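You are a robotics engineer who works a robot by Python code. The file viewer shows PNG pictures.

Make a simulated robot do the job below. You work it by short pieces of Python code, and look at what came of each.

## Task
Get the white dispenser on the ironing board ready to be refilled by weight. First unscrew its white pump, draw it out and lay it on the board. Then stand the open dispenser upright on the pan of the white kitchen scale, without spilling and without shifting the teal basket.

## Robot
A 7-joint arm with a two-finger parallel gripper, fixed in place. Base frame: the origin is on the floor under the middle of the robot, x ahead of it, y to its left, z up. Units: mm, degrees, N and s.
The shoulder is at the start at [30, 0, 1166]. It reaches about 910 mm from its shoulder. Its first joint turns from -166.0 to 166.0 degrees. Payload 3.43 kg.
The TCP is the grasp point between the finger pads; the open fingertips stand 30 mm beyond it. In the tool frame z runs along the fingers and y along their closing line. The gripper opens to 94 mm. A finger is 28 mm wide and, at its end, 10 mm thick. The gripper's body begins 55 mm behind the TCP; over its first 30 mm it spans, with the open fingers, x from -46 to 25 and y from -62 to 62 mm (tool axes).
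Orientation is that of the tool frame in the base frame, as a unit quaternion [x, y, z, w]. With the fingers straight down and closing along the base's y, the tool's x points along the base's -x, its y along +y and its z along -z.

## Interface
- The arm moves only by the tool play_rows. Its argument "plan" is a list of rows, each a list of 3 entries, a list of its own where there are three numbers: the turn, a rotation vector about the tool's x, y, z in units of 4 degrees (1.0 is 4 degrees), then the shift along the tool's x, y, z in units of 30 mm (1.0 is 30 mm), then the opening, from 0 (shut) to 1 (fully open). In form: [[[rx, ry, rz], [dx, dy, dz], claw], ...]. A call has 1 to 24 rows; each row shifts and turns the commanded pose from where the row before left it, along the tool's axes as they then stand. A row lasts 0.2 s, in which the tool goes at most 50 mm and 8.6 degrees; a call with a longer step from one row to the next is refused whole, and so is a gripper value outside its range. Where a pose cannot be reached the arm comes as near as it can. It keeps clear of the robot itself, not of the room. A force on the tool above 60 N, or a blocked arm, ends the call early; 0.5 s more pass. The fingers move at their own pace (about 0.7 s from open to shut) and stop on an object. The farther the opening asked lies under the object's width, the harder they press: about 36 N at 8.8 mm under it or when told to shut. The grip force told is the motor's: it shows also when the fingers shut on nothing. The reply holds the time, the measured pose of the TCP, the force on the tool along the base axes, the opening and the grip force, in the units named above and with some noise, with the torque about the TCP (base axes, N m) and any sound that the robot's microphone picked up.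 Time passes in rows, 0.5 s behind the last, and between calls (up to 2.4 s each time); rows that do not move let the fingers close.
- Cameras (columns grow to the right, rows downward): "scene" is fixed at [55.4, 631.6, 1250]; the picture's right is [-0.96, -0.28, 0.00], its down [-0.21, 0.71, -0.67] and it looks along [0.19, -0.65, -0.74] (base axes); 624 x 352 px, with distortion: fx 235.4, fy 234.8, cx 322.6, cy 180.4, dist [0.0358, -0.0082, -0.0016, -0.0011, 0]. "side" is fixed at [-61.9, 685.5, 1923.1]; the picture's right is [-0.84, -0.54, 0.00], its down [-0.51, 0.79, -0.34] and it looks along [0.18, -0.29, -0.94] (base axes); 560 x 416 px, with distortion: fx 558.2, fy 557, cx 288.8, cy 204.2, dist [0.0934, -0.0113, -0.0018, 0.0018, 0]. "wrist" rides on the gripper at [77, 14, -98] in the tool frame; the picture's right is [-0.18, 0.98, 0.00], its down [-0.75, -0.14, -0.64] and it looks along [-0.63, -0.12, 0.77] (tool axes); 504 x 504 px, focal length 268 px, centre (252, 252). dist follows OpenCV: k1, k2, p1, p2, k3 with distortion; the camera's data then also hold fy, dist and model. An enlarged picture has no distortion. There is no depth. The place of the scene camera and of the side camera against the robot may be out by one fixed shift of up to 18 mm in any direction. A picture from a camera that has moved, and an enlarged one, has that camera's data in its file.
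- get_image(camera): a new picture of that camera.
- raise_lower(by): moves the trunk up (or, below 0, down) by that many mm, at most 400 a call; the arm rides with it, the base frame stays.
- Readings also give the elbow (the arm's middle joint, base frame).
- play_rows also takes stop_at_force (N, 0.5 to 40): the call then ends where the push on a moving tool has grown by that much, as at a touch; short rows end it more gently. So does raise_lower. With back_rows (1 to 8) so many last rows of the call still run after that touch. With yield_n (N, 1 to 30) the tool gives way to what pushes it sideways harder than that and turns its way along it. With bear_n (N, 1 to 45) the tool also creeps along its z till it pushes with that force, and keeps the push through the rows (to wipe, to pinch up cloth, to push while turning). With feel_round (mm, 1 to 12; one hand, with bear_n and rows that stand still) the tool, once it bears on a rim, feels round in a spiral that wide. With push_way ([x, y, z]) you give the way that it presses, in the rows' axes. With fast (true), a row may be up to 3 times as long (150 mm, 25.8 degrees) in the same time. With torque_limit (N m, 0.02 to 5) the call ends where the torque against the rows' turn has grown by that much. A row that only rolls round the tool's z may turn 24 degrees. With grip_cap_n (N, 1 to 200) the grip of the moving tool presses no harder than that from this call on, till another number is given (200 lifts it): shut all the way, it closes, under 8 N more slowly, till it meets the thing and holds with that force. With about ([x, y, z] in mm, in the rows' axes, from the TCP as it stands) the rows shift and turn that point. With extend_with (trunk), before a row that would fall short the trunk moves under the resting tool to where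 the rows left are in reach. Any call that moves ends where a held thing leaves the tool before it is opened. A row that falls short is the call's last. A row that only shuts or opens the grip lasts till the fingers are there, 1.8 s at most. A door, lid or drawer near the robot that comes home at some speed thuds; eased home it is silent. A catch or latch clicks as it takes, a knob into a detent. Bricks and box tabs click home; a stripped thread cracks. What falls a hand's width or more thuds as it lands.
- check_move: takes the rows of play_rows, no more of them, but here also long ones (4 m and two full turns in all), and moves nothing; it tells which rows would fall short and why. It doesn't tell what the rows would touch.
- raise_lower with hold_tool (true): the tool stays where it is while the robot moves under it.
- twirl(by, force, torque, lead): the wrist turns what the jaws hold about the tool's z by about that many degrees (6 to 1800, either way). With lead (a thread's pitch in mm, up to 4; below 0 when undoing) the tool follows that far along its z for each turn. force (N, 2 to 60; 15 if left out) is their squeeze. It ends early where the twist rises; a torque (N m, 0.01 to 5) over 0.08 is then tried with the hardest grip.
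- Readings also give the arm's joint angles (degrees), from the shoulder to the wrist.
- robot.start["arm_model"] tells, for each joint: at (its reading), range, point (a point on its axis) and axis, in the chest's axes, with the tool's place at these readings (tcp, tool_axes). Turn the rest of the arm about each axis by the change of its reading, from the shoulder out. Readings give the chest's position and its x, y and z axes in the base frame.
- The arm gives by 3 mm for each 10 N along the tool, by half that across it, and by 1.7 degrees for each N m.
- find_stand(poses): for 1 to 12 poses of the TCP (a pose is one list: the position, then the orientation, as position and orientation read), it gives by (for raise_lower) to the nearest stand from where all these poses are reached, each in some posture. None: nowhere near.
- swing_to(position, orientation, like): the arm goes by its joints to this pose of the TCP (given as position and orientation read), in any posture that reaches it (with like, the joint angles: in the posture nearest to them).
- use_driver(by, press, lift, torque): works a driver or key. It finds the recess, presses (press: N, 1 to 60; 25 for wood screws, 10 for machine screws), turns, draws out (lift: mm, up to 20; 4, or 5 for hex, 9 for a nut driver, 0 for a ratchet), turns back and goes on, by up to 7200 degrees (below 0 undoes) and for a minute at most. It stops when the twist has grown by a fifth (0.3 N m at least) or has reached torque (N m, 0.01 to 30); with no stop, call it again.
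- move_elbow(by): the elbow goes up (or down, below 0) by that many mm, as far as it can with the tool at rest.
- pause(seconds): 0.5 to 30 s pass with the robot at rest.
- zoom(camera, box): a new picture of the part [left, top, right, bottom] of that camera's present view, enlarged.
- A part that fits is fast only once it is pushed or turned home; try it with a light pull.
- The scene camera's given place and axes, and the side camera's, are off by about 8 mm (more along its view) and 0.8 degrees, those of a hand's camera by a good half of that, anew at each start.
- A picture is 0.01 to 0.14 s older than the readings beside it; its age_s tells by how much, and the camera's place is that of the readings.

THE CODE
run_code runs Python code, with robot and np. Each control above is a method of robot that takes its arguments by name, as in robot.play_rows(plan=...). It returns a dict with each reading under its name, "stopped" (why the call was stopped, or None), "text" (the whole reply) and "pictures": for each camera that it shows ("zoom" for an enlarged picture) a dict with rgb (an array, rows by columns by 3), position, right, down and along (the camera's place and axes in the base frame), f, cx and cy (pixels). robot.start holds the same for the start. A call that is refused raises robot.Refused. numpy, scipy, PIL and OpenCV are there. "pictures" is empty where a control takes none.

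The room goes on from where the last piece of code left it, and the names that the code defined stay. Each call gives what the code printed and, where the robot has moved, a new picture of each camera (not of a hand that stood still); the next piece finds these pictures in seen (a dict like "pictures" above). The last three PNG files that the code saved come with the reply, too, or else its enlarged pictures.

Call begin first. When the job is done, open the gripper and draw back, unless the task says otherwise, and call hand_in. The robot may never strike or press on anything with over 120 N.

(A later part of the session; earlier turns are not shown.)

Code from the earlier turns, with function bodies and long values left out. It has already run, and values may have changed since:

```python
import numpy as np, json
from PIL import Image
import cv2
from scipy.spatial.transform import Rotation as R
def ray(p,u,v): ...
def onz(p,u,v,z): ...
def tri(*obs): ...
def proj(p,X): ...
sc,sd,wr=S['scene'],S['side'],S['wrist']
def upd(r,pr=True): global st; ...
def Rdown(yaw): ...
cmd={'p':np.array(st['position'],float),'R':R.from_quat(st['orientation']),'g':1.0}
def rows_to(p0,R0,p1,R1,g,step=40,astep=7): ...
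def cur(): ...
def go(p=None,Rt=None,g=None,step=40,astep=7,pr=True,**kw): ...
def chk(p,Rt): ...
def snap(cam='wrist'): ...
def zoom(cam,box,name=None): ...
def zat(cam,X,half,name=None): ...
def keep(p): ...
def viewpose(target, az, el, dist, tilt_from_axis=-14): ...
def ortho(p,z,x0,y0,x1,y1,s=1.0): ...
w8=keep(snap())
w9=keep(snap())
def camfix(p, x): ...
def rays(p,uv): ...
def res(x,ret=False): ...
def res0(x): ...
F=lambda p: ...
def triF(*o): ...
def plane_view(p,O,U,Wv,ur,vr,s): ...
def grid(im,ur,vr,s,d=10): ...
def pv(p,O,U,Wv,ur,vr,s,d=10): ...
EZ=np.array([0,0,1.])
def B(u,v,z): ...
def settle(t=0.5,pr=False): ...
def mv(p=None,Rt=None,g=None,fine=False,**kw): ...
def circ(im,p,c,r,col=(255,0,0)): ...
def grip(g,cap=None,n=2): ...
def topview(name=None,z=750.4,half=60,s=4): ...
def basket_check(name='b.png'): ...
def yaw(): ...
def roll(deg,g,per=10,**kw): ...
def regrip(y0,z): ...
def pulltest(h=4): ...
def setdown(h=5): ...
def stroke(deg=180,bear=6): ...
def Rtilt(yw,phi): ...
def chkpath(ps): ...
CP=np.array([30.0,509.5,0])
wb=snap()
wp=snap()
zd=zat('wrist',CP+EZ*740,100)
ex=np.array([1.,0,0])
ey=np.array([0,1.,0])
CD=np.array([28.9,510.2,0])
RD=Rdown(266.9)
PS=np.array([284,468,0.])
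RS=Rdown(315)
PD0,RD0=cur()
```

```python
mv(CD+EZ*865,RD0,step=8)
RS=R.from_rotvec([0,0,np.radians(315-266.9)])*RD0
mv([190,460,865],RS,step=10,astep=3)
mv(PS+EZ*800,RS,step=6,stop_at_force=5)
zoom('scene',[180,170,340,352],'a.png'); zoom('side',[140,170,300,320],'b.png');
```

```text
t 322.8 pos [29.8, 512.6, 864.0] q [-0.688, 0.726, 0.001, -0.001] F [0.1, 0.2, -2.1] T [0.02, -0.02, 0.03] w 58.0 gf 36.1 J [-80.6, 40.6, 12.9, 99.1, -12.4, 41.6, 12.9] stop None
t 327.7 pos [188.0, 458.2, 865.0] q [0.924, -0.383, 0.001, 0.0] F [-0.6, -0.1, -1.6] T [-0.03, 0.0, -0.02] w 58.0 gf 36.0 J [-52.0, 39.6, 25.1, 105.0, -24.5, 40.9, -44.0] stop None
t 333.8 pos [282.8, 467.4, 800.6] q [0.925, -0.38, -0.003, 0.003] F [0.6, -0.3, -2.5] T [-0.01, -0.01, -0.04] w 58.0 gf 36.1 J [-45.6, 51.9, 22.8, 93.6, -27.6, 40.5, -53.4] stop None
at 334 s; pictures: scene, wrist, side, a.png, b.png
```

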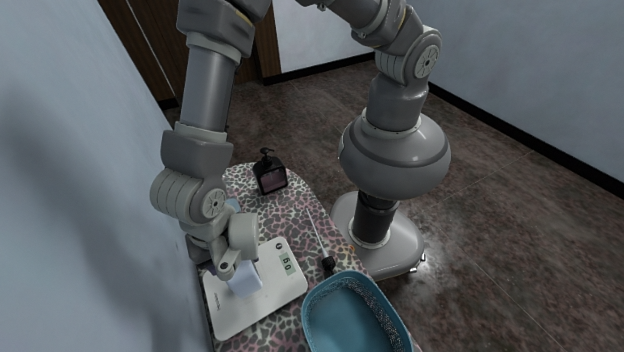

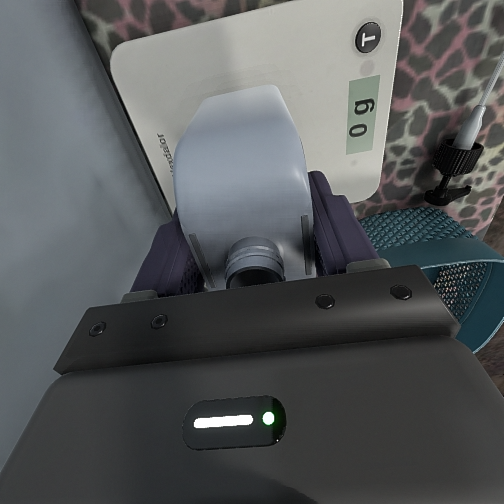

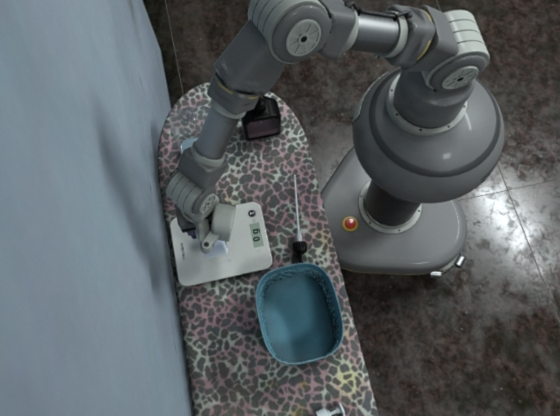

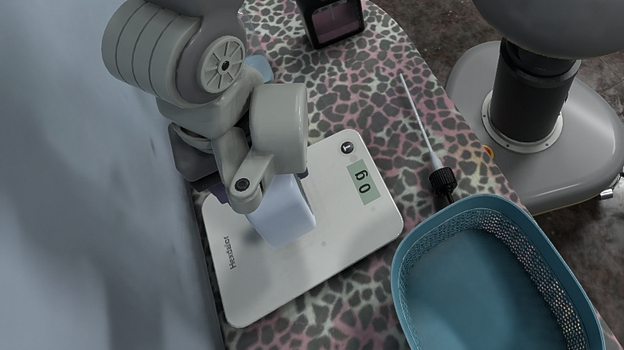

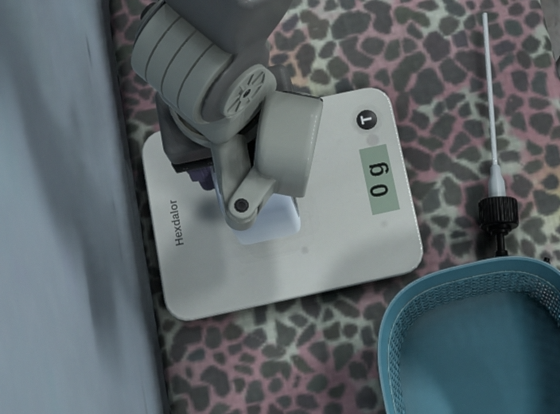

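```python
mv(PS+EZ*756,RS,step=4,stop_at_force=4)
mv(PS+EZ*754,RS,fine=True)
go(PS+EZ*736,RS,step=0.8,stop_at_force=2.5)
settle(1.5,True)
zoom('wrist',[150,30,450,330],'a.png');
```

```text
t 337.8 pos [286.3, 467.3, 756.3] q [0.923, -0.384, -0.003, 0.003] F [0.2, -0.1, -2.1] T [0.05, -0.01, 0.01] w 58.0 gf 36.7 J [-47.0, 57.0, 20.6, 92.1, -29.3, 36.8, -52.0] stop None
t 341.4 pos [283.4, 466.8, 754.4] q [0.923, -0.385, -0.001, 0.003] F [-0.7, -0.1, -3.0] T [-0.02, 0.0, -0.01] w 58.0 gf 36.0 J [-47.1, 57.2, 20.5, 92.3, -29.4, 36.4, -51.8] stop None
t 344.2 pos [285.1, 469.8, 749.1] q [0.923, -0.385, -0.001, 0.003] F [-1.0, -0.1, -2.3] T [0.01, 0.02, 0.03] w 58.0 gf 36.4 J [-47.4, 58.0, 20.3, 91.4, -29.5, 36.4, -51.7] stop stopped in row 11: the force on the tool changed by as much as was asked; the commanded pose now lies on the row's line, as far along as the tool got
t 345.7 pos [285.9, 468.6, 750.1] q [0.923, -0.385, -0.001, 0.003] F [0.2, 0.1, -1.7] T [0.04, 0.01, 0.0] w 58.0 gf 35.9 J [-47.3, 57.9, 20.3, 91.6, -29.5, 36.3, -51.8] stop None
at 346 s; pictures: scene, wrist, side, a.png
```

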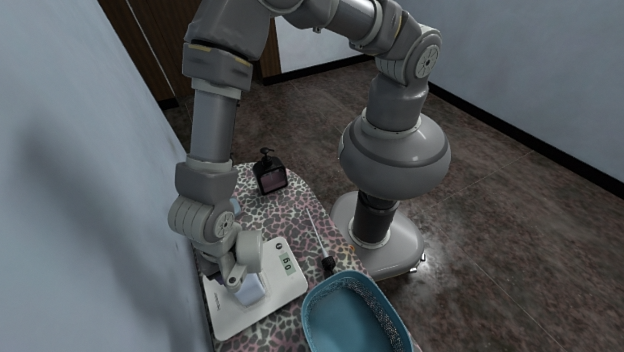

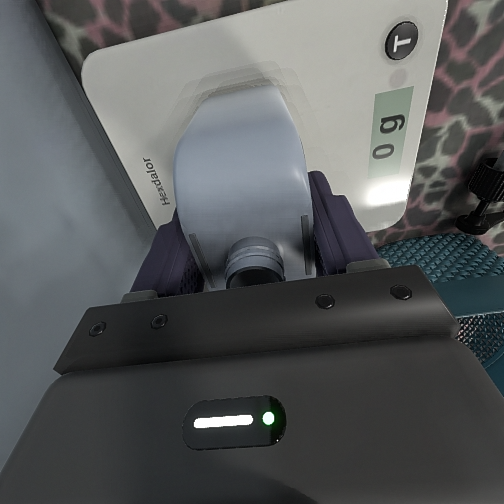

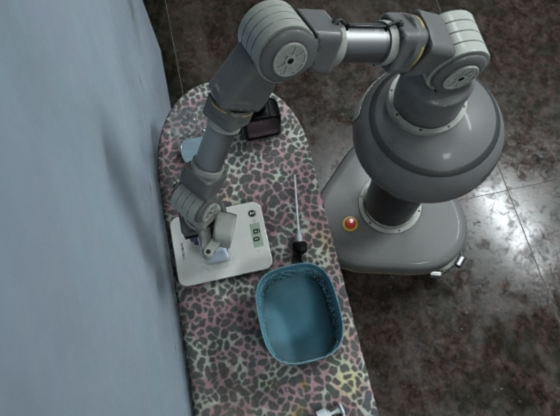

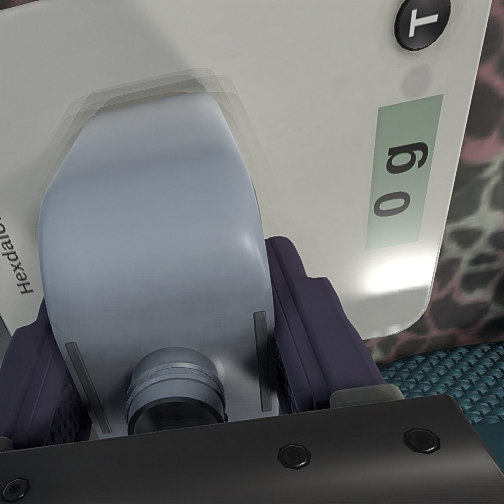

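```python
p0,R0=cur()
go(np.r_[p0[:2],738],R0,step=0.7,stop_at_force=4)
settle(1.5,True)
zoom('wrist',[150,30,450,330],'a.png');
```

```text
t 347.0 pos [285.7, 468.3, 750.0] q [0.923, -0.385, -0.001, 0.003] F [0.5, 0.4, -1.5] T [0.0, 0.01, 0.01] w 58.0 gf 36.2 J [-47.2, 57.9, 20.3, 91.7, -29.5, 36.3, -51.7] stop stopped in row 4: the force on the tool changed by as much as was asked; the commanded pose now lies on the row's line, as far along as the tool got
t 348.5 pos [285.7, 467.6, 748.9] q [0.923, -0.385, -0.002, 0.002] F [-0.6, 1.2, -1.3] T [0.03, -0.04, 0.0] w 58.0 gf 35.7 J [-47.2, 57.8, 20.3, 91.8, -29.6, 36.2, -51.7] stop None
at 348 s; pictures: scene, wrist, side, a.png
```

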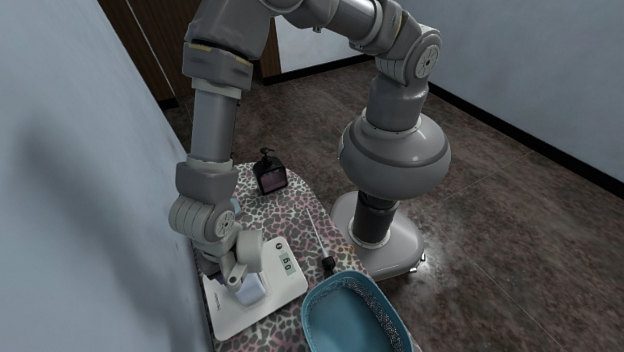

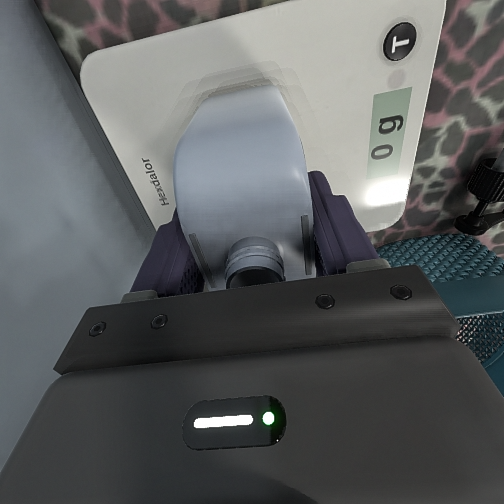

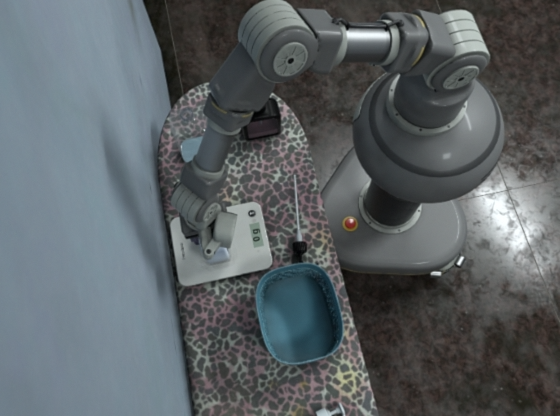

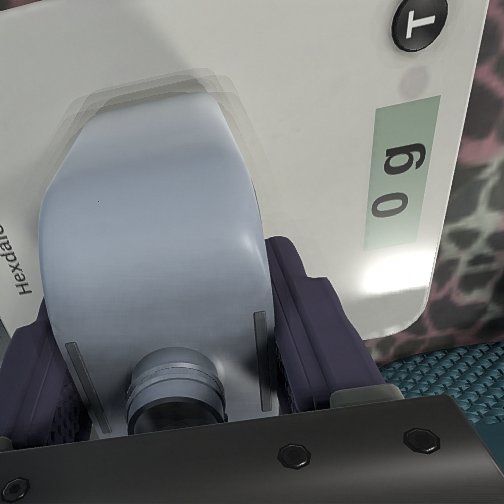

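```python
wn=seen['wrist']
print(triF((w8,175,26),(w9,199,99),(wn,400,42)))
print(triF((w8,175,26),(wn,400,42)),triF((w9,199,99),(wn,400,42)))
print(triF((w8,160,195),(w9,318,190),(wn,155,180)))
print(triF((wb,329,64),(wn,400,42)))
ims=[]
for h in (650,656):
    ims.append(np.hstack([pv(F(w),[0,0,h],ex,ey,(150,310),(320,480),3,20) for w in (w9,wn,wb)]))
Image.fromarray(np.vstack(ims)).save('a.png')
```

```text
(array([253.4, 360.8, 659.8]), [0.4, 0.3, 0.6])
(array([253.4, 360.7, 659.8]), [0.5, 0.5]) (array([253.5, 360.7, 659.7]), [0.5, 0.5])
(array([340.6, 525.7, 652.8]), [0.9, 0.7, 0.9])
(array([253.2, 360. , 658.9]), [0.0, 0.0])
at 348 s; pictures: a.png
```

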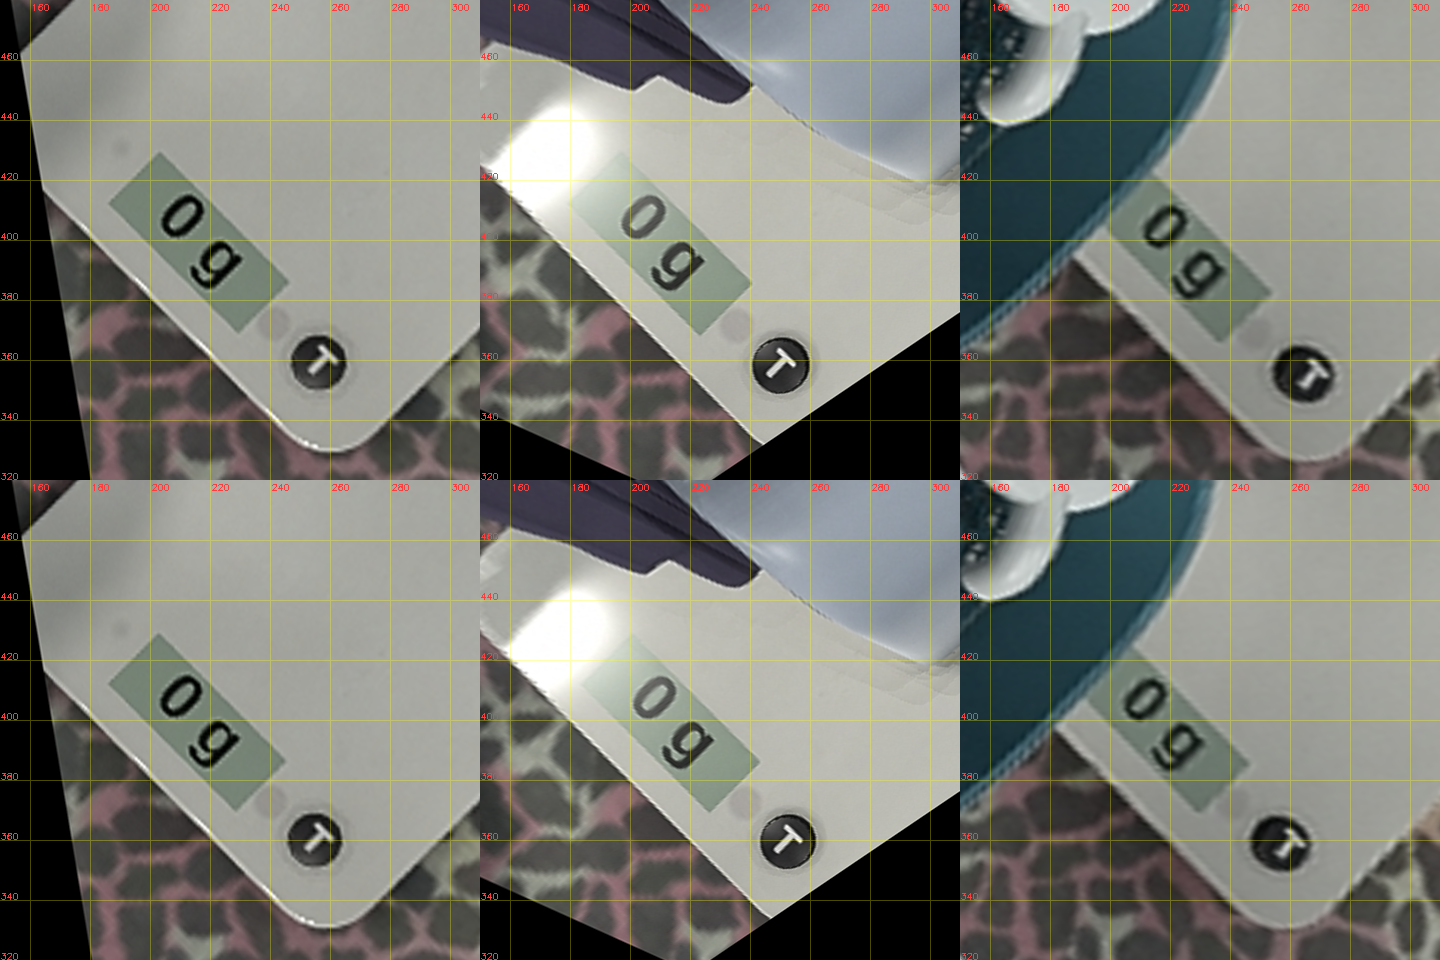

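```python
upd(robot.play_rows(plan=[[[0,0,0],[0,0,0],cmd['g']]]*10,bear_n=2))
settle(1.5,True)
zoom('wrist',[150,30,450,330],'a.png');
```

```text
t 350.6 pos [285.8, 467.8, 748.8] q [0.923, -0.385, -0.001, 0.003] F [0.0, -1.0, 0.9] T [-0.01, -0.01, -0.02] w 58.0 gf 36.6 J [-47.3, 57.9, 20.3, 91.8, -29.6, 36.1, -51.7] stop None
t 352.1 pos [285.8, 467.8, 748.8] q [0.923, -0.385, -0.001, 0.003] F [-0.3, -0.5, 0.4] T [0.02, -0.03, 0.04] w 58.0 gf 35.9 J [-47.3, 57.9, 20.3, 91.8, -29.6, 36.1, -51.7] stop None
at 352 s; pictures: scene, wrist, side, a.png
```

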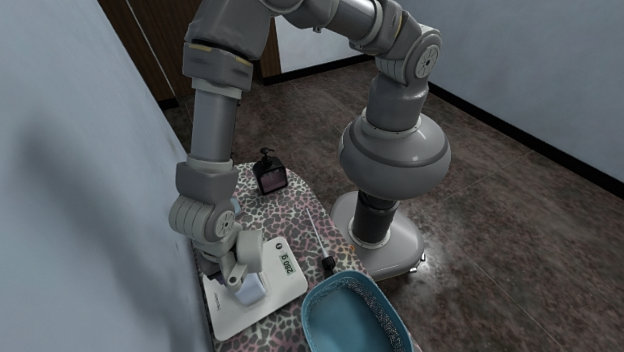

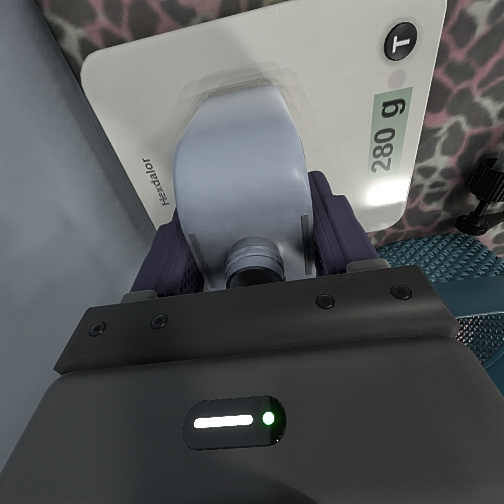

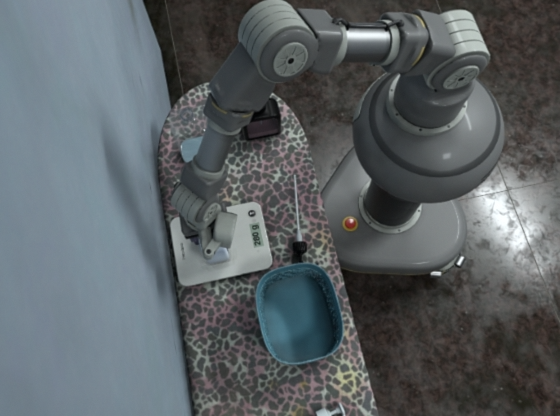

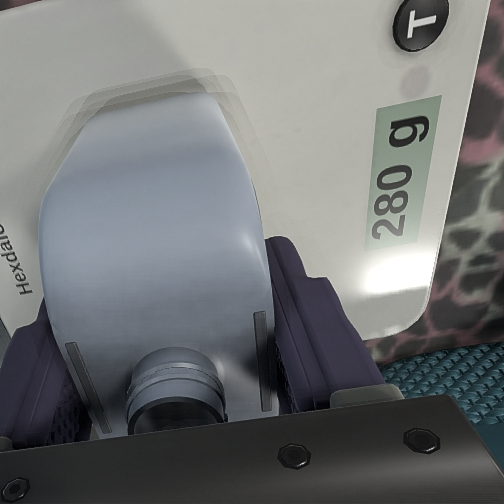

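```python
grip(0.70); grip(0.88)
p0,R0=cur()
mv(p0+EZ*90,R0,step=6,stop_at_force=4)
mv(p0+EZ*170,R0,step=20)
mv([170,400,1000],Rdown(260),g=1.0,step=25,astep=5)
wf=snap(); Image.fromarray(wf['rgb']).save('a.png')
mv([300,200,1080],Rdown(225),step=25,astep=5)
settle(3)
zoom('scene',[180,130,420,352],'c.png')
p=snap('side')
Image.fromarray(np.hstack([cv2.resize(x['rgb'][70:416,150:380],None,fx=2.5,fy=2.5,interpolation=cv2.INTER_CUBIC) for x in (sd,p)])).save('b.png')
```

```text
t 354.1 pos [285.9, 467.9, 748.5] q [0.923, -0.385, -0.001, 0.003] F [-0.2, -0.3, 0.3] T [0.0, -0.02, -0.01] w 66.3 gf 0.0 J [-47.3, 57.9, 20.3, 91.7, -29.6, 36.1, -51.7] stop None
t 355.9 pos [285.4, 468.3, 748.0] q [0.923, -0.385, -0.001, 0.003] F [-0.2, 0.5, -0.7] T [-0.01, -0.01, 0.03] w 82.8 gf 0.0 J [-47.3, 58.0, 20.3, 91.7, -29.6, 36.1, -51.7] stop None
t 361.1 pos [285.6, 466.0, 839.5] q [0.923, -0.385, -0.001, 0.003] F [0.2, 0.4, -0.3] T [0.02, -0.01, -0.02] w 82.8 gf 0.1 J [-44.1, 48.1, 24.7, 93.7, -26.1, 44.4, -54.3] stop None
t 363.5 pos [283.9, 471.6, 919.6] q [0.923, -0.385, -0.002, 0.002] F [-1.1, 0.1, 0.2] T [0.0, 0.03, -0.01] w 82.8 gf 0.0 J [-42.3, 40.9, 28.3, 91.6, -22.4, 53.6, -56.5] stop None
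t 367.2 pos [169.7, 396.9, 997.3] q [-0.645, 0.765, -0.001, 0.002] F [-0.3, 0.2, 0.2] T [0.02, 0.0, 0.0] w 94.0 gf 0.1 J [-52.0, 16.8, 21.9, 112.9, -8.1, 51.5, -2.2] stop None
t 370.9 pos [300.9, 200.5, 1080.2] q [-0.383, 0.924, -0.001, -0.002] F [0.2, -0.9, 0.6] T [0.0, 0.01, -0.02] w 94.0 gf 0.1 J [-30.1, -2.2, 6.2, 120.0, 0.2, 62.4, -8.9] stop None
at 374 s; pictures: scene, wrist, side, a.png, c.png, b.png
```

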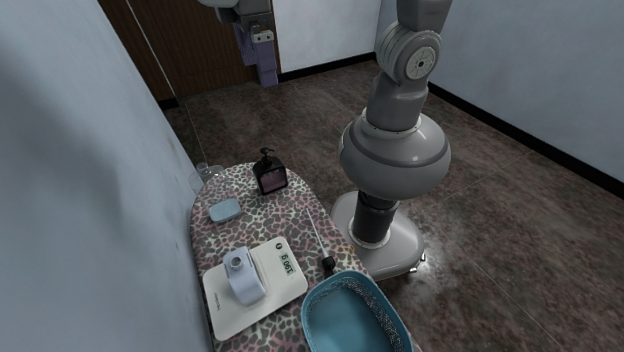

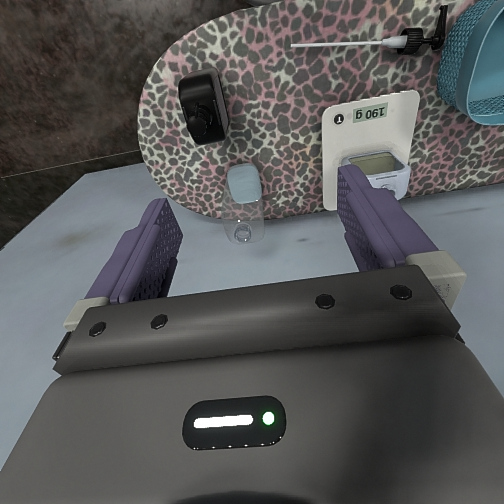

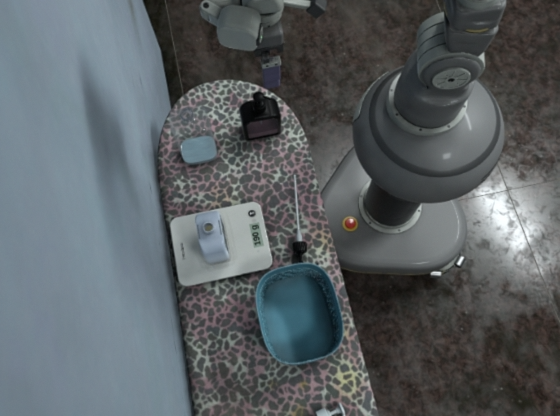

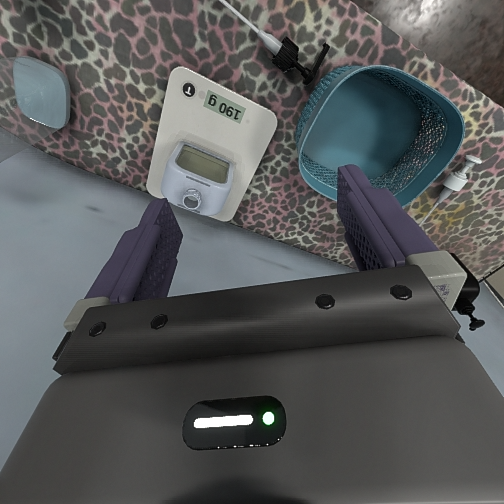

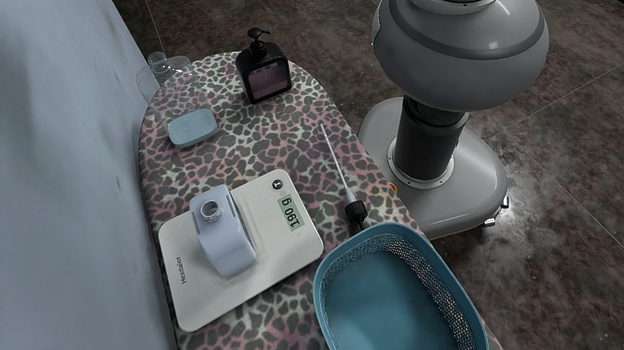

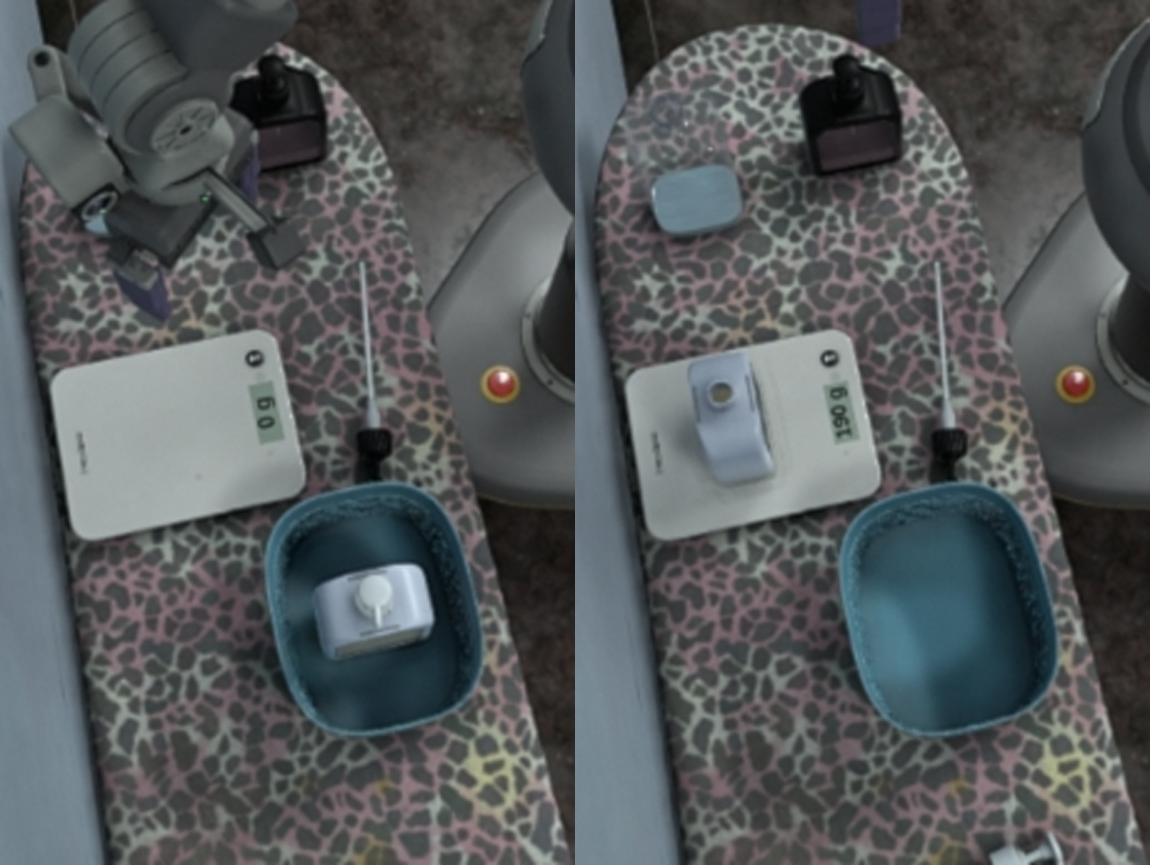

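Request:
hand_in()

```text
Handed in.
```

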